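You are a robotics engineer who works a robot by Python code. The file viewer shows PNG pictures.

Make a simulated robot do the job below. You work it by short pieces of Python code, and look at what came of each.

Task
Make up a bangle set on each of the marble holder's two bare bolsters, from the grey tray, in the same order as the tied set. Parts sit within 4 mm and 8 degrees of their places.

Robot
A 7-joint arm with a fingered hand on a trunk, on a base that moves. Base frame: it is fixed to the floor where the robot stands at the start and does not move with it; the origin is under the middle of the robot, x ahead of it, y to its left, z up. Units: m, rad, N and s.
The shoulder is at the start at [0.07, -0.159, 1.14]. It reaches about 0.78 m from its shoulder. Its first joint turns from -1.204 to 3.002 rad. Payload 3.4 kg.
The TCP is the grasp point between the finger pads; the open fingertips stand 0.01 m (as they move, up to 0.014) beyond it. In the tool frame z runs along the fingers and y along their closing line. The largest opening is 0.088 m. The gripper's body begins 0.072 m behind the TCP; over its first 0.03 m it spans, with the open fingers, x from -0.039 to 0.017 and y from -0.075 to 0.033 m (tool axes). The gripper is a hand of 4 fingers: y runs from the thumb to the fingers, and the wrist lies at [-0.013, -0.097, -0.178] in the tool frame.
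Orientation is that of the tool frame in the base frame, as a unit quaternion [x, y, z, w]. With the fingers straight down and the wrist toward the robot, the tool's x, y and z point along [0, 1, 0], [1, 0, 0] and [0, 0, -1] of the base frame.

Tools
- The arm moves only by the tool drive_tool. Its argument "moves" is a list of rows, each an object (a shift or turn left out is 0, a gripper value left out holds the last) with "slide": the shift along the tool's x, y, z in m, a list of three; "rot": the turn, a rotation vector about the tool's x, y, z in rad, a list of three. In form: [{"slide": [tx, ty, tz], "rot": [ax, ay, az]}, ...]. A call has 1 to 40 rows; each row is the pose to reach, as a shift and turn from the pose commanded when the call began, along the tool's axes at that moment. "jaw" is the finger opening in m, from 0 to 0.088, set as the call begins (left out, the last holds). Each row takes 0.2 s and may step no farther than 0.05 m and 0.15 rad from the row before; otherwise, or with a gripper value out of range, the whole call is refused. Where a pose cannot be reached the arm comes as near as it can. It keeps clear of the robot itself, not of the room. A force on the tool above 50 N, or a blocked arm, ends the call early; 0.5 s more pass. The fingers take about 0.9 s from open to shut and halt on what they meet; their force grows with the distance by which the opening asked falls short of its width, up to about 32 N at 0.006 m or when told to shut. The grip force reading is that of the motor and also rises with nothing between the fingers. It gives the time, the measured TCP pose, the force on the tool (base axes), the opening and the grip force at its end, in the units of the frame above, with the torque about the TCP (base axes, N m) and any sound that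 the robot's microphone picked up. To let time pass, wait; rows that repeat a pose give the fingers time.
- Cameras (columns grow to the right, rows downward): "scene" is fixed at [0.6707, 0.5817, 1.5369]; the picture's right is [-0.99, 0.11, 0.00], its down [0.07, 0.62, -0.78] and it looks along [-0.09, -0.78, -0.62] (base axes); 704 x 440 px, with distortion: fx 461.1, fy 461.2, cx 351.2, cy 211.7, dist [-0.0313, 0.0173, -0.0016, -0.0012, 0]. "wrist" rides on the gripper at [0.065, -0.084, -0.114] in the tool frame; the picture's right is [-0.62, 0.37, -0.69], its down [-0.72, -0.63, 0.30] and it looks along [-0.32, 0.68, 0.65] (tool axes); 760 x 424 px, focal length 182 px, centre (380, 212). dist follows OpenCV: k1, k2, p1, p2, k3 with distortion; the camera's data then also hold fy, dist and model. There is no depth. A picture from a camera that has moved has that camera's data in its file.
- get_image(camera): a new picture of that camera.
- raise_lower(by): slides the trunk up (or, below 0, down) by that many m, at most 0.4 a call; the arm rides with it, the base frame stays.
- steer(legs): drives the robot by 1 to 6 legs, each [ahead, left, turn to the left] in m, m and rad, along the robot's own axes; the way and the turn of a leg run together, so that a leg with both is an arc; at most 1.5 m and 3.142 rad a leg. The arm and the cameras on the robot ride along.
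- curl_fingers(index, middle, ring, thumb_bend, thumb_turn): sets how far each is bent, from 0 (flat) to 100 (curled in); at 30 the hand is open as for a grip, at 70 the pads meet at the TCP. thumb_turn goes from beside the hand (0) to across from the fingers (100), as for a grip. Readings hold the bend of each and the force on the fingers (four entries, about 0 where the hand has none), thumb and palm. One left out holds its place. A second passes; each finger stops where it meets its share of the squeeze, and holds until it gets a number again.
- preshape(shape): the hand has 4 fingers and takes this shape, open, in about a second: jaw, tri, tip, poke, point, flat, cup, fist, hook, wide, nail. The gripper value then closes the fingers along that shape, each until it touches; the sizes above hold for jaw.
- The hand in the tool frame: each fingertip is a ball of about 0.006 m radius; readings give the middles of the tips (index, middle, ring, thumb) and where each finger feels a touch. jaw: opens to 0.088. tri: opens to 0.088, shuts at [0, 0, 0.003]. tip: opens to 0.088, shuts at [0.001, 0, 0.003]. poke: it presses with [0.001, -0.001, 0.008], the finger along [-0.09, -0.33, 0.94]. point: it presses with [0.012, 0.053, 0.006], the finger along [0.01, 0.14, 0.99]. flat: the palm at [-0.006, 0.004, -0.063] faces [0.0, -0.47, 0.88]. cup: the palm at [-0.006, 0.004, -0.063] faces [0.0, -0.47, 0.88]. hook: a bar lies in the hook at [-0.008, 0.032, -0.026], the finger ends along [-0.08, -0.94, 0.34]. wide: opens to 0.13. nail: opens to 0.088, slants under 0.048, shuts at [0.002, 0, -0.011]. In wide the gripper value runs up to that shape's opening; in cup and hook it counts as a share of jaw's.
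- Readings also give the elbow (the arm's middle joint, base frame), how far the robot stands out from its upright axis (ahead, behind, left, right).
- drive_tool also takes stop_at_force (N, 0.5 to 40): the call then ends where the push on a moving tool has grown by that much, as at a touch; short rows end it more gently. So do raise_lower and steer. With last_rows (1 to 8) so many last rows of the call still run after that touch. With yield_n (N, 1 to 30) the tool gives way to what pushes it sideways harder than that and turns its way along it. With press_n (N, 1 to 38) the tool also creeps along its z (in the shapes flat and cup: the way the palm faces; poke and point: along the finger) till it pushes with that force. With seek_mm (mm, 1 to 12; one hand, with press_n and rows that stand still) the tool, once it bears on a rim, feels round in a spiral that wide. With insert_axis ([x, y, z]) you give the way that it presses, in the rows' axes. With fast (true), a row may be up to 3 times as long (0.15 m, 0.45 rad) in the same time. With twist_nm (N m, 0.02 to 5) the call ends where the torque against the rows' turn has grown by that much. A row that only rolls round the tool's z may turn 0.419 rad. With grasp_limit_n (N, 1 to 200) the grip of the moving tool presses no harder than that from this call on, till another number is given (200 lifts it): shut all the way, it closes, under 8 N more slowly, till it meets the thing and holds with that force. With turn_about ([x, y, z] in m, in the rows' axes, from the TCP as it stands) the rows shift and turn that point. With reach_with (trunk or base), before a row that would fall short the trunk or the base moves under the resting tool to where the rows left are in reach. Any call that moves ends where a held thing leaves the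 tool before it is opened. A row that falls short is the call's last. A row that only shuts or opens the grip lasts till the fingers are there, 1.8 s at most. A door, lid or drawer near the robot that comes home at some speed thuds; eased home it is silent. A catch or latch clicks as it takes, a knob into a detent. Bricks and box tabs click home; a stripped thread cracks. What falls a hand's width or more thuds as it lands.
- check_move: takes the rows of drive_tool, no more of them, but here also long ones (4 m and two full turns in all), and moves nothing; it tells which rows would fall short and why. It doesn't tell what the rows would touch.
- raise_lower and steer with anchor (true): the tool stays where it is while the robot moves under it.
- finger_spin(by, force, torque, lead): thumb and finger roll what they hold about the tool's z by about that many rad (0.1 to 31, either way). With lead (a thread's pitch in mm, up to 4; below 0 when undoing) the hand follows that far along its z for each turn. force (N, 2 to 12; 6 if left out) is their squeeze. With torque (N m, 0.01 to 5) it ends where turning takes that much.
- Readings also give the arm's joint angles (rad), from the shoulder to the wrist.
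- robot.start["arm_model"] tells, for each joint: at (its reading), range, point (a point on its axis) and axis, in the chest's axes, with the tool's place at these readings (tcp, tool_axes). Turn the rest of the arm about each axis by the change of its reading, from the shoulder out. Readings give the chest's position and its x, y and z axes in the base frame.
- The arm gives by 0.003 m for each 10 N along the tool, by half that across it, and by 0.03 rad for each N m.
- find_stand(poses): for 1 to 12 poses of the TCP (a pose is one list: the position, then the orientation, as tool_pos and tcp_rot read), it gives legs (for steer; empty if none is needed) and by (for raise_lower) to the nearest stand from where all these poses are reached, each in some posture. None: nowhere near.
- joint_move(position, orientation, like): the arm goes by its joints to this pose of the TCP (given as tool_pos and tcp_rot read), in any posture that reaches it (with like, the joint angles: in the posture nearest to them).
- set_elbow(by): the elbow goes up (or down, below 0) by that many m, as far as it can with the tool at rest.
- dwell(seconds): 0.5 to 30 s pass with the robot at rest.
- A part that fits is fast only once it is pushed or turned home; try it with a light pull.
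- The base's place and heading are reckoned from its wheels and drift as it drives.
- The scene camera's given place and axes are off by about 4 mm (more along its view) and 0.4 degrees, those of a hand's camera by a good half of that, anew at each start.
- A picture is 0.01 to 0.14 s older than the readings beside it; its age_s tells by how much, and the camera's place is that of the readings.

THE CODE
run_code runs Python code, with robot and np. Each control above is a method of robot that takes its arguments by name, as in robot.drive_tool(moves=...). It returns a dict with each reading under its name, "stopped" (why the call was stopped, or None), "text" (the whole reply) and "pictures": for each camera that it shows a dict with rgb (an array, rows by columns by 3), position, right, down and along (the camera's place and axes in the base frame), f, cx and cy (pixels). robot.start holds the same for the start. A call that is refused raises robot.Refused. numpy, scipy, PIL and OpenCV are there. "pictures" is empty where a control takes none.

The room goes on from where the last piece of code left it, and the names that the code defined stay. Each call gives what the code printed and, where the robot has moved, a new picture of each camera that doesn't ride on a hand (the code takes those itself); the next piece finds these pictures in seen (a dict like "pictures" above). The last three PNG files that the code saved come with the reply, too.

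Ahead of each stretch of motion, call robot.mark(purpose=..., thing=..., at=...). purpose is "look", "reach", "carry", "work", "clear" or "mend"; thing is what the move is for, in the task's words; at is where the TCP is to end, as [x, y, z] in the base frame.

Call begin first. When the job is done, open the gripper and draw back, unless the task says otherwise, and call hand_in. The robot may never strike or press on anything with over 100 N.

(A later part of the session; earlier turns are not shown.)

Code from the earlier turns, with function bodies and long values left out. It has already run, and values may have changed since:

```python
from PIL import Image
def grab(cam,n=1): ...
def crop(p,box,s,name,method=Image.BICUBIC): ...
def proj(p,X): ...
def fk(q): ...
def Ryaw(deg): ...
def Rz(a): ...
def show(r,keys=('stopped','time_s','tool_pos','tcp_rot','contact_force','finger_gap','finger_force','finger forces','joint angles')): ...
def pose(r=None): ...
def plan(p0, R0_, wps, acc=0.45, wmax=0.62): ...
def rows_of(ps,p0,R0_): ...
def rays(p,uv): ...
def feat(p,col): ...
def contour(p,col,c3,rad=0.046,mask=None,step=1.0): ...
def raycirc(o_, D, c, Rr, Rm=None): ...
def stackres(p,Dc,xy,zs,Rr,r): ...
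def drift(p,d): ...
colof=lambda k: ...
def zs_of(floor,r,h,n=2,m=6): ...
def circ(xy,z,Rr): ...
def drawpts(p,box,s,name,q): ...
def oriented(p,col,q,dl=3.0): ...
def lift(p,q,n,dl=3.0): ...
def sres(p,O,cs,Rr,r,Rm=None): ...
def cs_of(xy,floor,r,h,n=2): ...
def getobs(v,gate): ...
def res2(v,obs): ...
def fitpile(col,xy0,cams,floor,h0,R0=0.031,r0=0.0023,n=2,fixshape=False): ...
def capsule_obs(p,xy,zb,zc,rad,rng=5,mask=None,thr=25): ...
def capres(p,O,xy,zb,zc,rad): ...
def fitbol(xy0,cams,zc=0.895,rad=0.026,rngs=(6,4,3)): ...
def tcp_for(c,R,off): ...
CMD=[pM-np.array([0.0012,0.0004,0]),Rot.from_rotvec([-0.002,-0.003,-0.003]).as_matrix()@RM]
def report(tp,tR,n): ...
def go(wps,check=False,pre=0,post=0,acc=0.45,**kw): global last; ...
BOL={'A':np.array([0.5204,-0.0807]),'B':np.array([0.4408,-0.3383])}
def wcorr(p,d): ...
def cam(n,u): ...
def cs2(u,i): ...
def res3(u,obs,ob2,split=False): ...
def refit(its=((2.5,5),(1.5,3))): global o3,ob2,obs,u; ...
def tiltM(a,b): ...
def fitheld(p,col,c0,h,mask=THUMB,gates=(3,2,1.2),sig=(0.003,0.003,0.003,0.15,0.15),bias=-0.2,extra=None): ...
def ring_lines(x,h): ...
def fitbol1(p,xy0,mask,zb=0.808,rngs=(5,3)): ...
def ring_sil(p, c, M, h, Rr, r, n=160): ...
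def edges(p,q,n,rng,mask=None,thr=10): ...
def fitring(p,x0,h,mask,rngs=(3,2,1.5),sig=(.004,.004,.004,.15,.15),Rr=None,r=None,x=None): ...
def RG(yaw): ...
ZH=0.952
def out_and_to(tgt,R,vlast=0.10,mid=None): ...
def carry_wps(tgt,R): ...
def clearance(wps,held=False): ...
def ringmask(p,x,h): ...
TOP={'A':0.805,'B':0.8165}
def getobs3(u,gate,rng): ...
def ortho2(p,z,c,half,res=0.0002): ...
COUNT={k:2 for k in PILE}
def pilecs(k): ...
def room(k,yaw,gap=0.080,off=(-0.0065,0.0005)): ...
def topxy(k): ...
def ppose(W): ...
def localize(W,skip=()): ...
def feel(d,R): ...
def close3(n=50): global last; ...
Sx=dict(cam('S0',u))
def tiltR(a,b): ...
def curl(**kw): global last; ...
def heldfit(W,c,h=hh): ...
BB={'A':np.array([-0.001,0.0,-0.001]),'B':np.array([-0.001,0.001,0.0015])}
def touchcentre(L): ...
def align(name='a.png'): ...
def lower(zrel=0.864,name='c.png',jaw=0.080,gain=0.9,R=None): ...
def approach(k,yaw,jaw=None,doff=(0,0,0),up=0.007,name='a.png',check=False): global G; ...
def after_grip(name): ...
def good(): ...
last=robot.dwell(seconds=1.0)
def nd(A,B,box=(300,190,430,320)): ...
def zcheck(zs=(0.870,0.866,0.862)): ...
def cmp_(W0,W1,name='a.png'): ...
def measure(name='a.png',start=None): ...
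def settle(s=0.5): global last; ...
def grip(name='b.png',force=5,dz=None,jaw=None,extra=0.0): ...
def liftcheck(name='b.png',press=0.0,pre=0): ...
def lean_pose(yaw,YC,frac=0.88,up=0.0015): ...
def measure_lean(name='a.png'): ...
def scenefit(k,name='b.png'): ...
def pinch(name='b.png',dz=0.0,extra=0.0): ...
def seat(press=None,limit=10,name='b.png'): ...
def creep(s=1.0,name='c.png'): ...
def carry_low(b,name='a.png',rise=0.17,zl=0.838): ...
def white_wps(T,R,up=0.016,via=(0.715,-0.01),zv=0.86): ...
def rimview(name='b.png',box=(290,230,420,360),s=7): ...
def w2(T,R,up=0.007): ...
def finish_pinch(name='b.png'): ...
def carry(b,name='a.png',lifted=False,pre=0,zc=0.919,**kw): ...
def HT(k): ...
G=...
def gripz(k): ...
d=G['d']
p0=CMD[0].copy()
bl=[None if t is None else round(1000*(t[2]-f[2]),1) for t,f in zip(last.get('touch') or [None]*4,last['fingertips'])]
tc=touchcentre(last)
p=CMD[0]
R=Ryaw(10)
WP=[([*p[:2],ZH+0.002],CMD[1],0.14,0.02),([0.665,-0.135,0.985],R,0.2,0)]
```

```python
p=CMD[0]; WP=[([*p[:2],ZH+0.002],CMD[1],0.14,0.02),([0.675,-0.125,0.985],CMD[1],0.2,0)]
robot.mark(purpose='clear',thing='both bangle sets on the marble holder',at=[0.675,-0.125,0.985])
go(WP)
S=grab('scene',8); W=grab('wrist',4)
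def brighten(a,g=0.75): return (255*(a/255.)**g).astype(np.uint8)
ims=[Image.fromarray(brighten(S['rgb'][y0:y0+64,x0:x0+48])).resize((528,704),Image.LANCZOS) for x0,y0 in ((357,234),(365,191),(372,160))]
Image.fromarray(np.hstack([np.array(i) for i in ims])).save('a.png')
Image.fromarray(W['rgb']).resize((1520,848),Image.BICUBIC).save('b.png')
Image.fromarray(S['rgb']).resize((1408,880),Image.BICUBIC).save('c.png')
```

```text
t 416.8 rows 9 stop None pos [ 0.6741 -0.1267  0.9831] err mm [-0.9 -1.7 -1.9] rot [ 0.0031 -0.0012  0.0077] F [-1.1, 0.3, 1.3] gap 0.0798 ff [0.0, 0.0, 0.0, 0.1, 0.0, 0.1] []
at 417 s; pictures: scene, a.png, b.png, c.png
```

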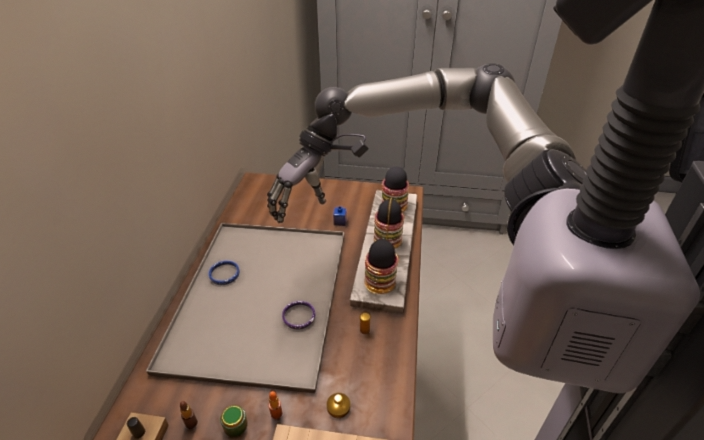

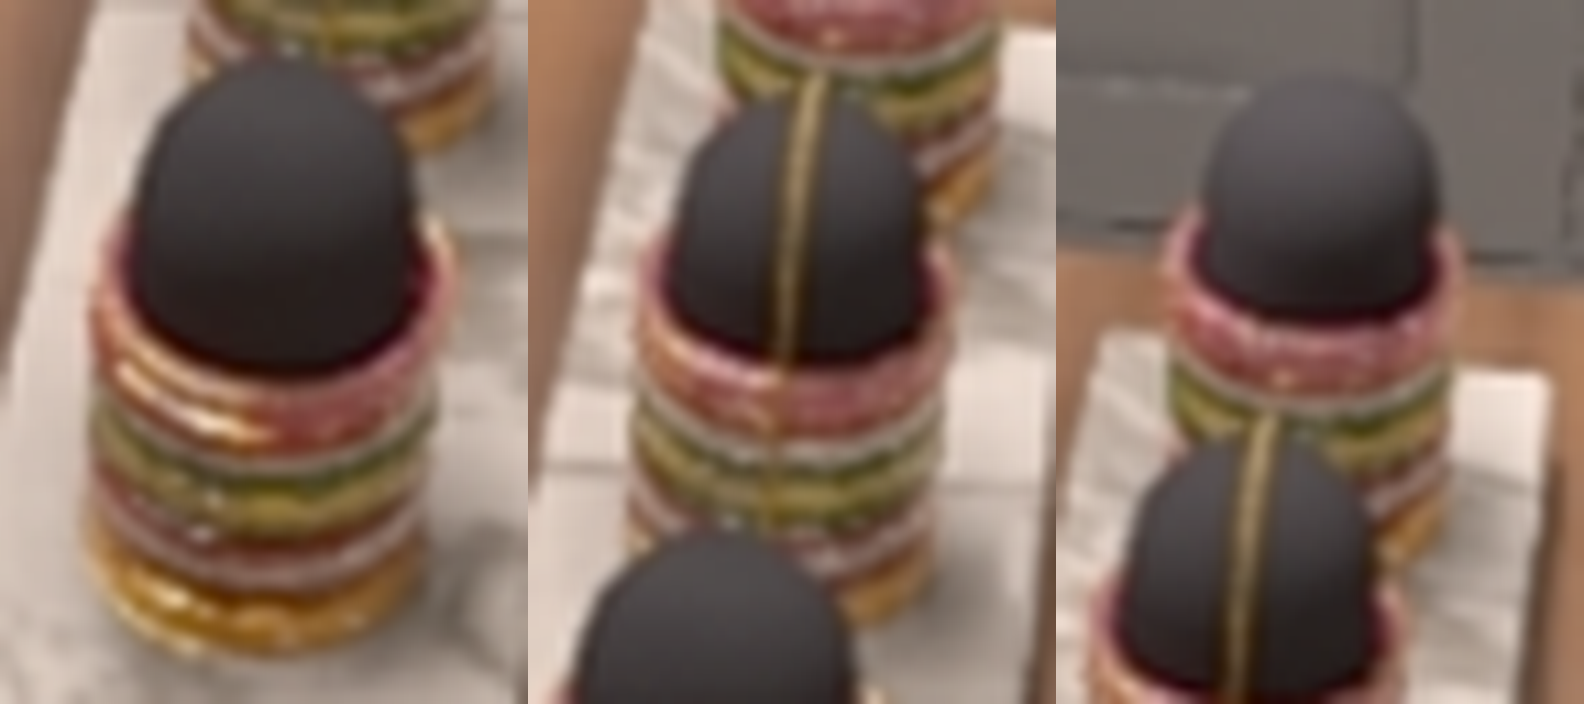

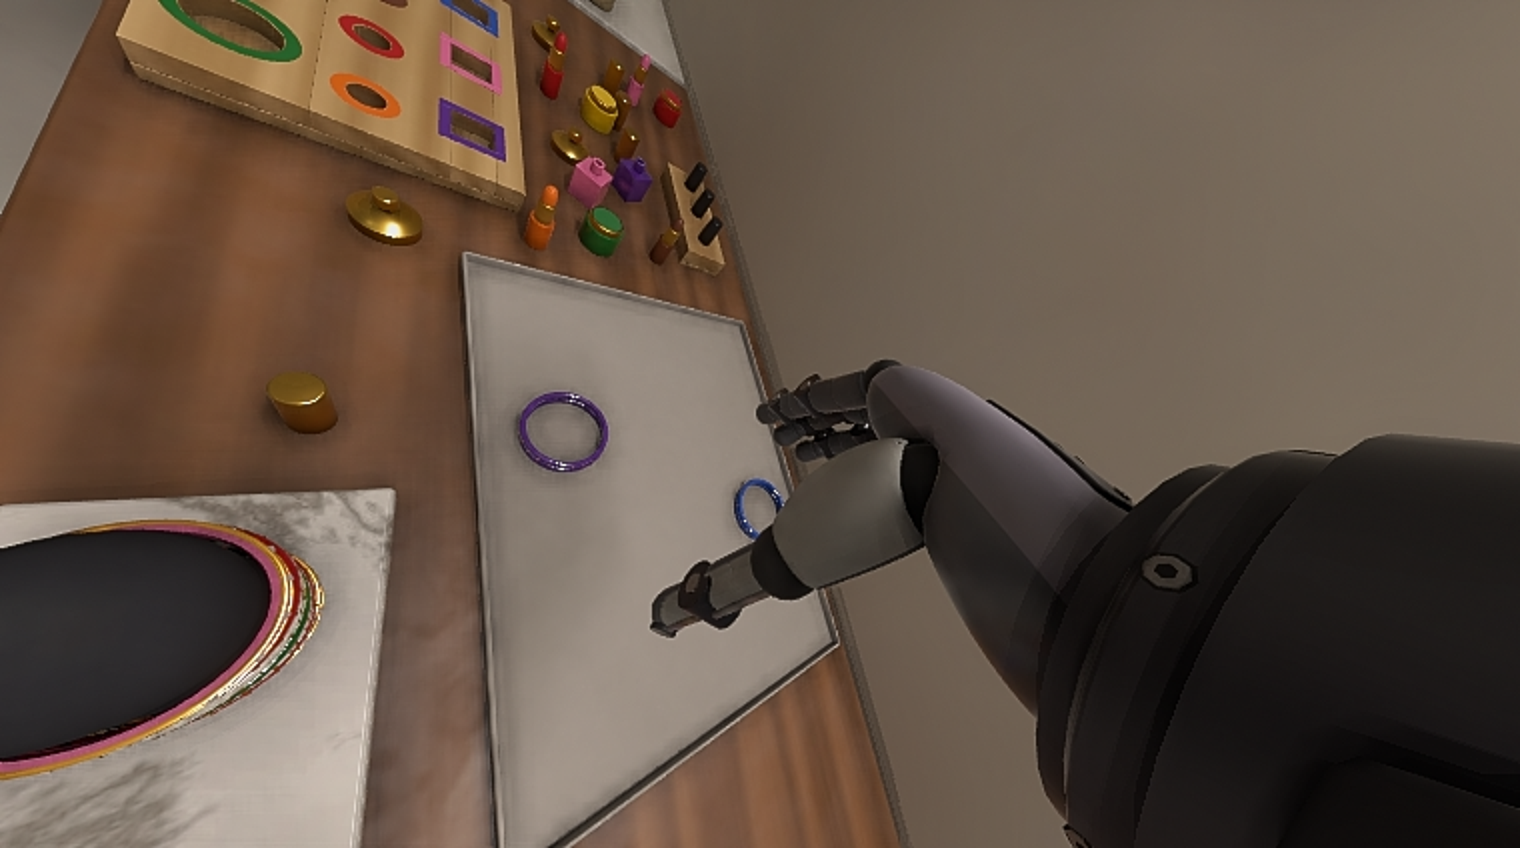

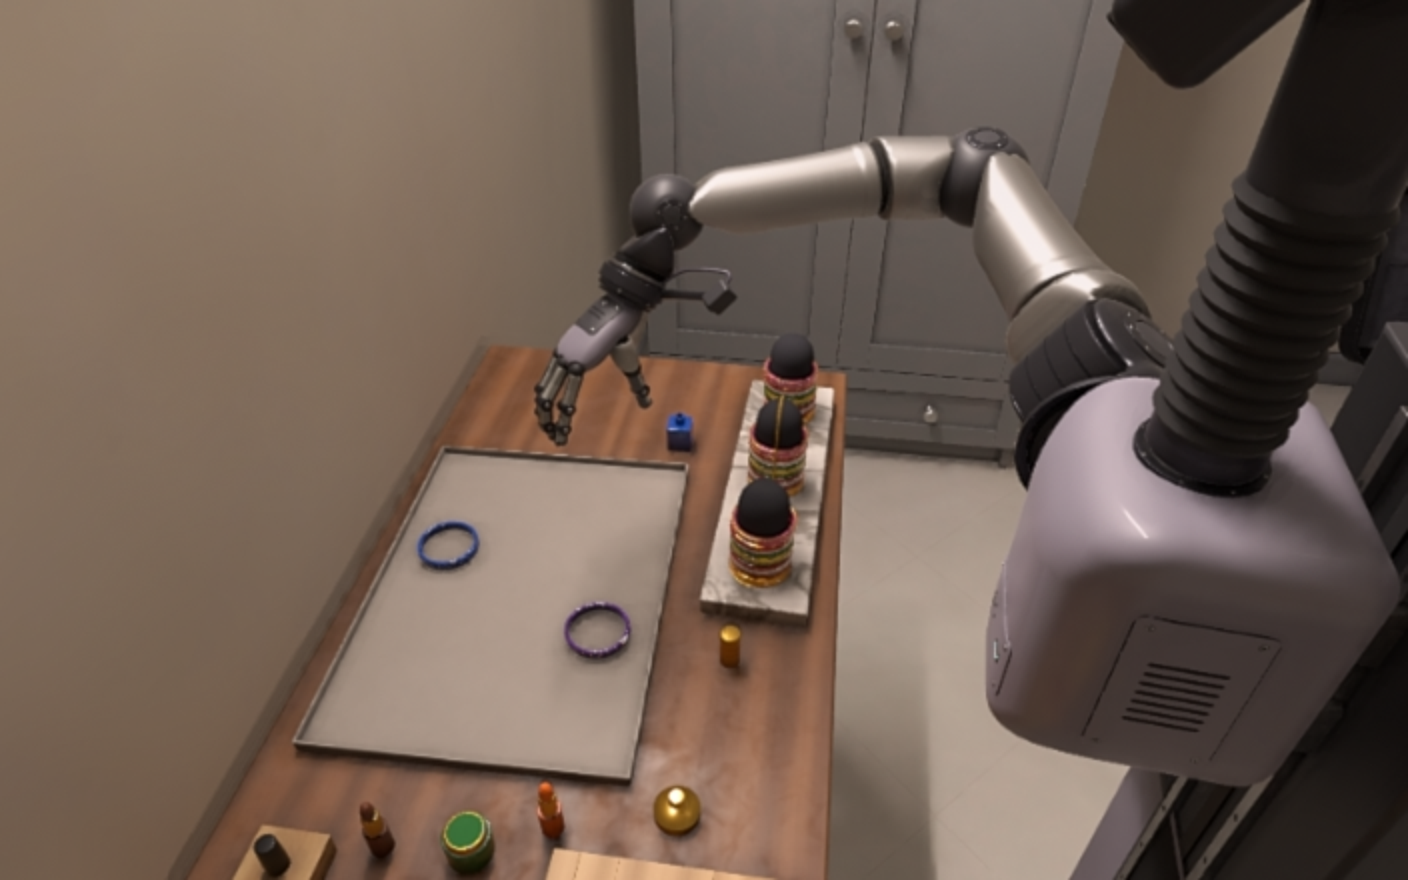

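```python
import cv2
Sn=dict(Sx); Sn['rgb']=S['rgb']
outs=[]
for k in ('A','M','B'):
    b=BOL[k]; a0=np.arctan2(*(Sn['position'][:2]-b)[::-1]); an=a0+np.radians(np.linspace(-70,70,420)); zs=np.linspace(0.892,0.798,752)
    A_,Z_=np.meshgrid(an,zs); P_=np.stack([b[0]+0.033*np.cos(A_),b[1]+0.033*np.sin(A_),Z_],-1).reshape(-1,3)
    q=np.array(proj(Sn,P_)).reshape(752,420,2).astype(np.float32)
    o=brighten(cv2.remap(Sn['rgb'],q[...,0],q[...,1],cv2.INTER_CUBIC))
    for z in np.arange(0.80,0.892,0.01): o[int((0.892-z)*8000)%752,:14]=(0,255,255)
    outs.append(o)
Image.fromarray(np.hstack(outs)).save('a.png')
S0=robot.start['pictures']['scene']['rgb']
im=np.hstack([S0[160:440,110:440],S['rgb'][160:440,110:440]]); Image.fromarray(im).resize((1584,672),Image.BICUBIC).save('b.png')
```

```text
at 417 s; pictures: a.png, b.png
```

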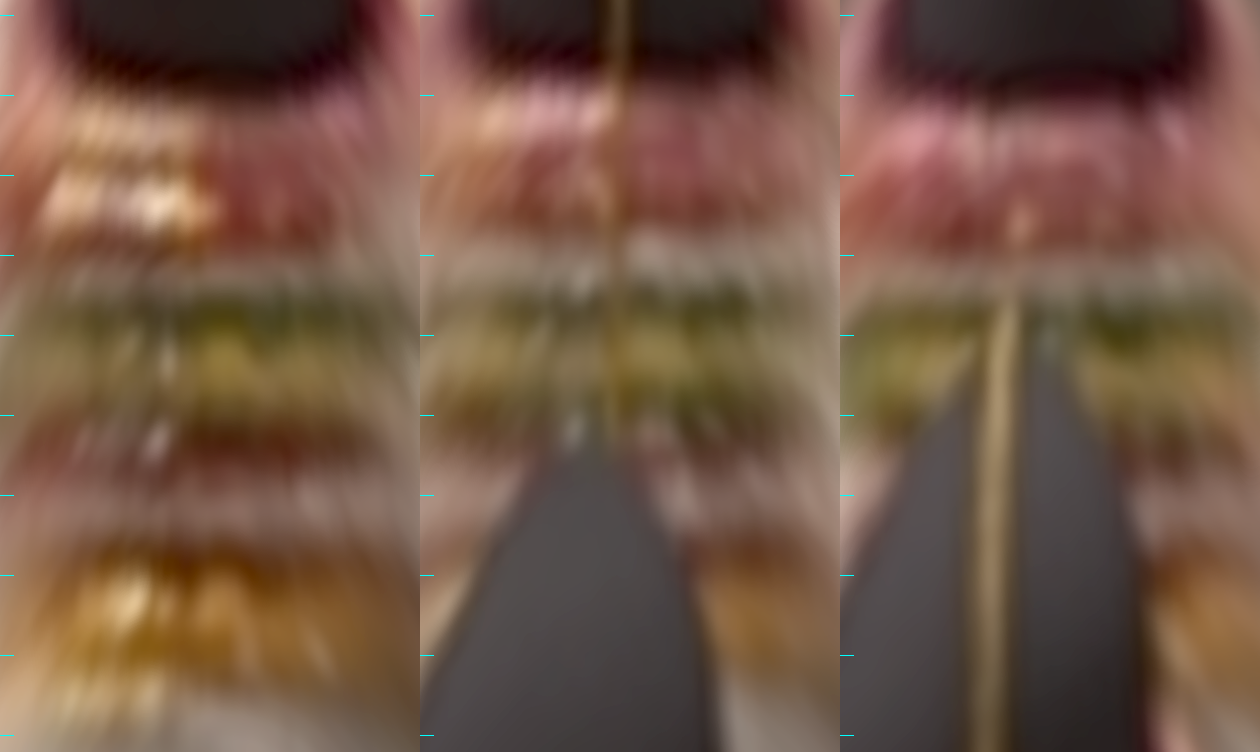

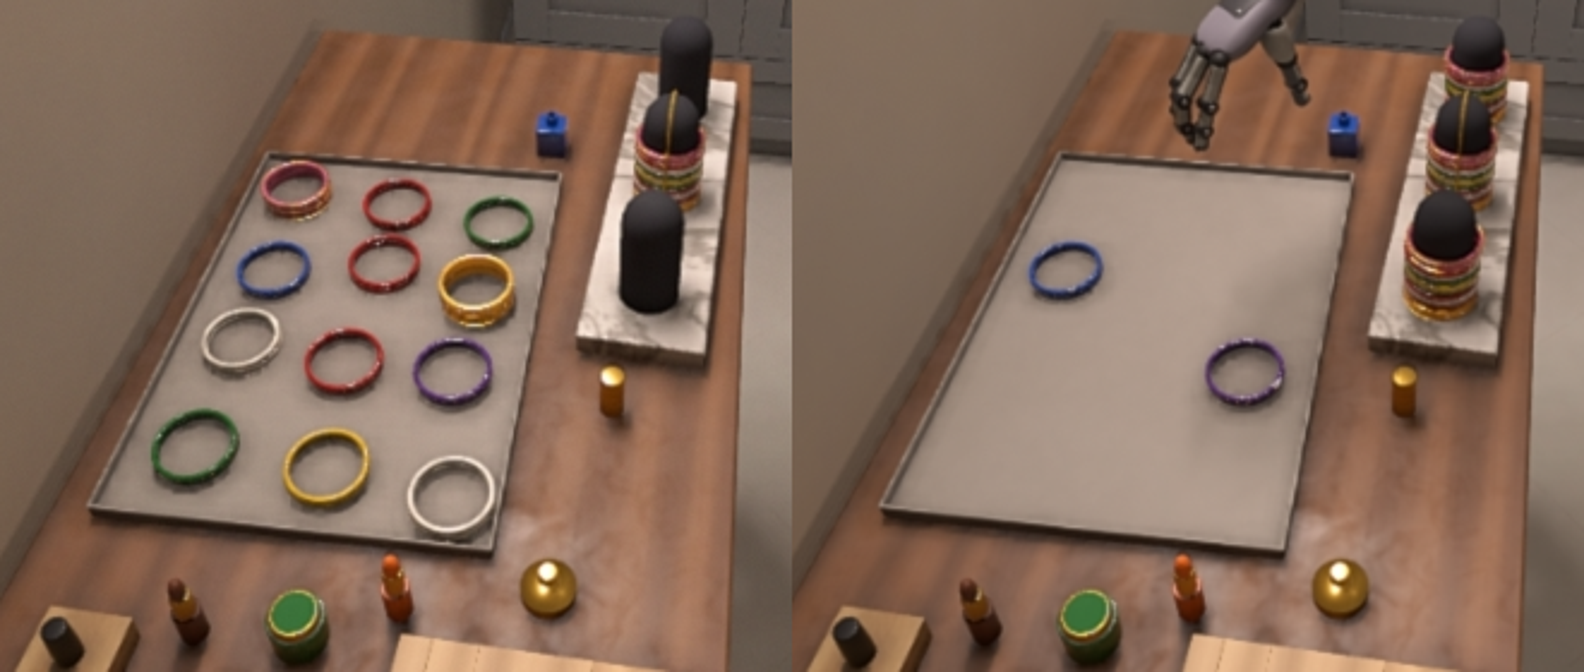

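Request:
hand_in()

```text
Handed in.
```

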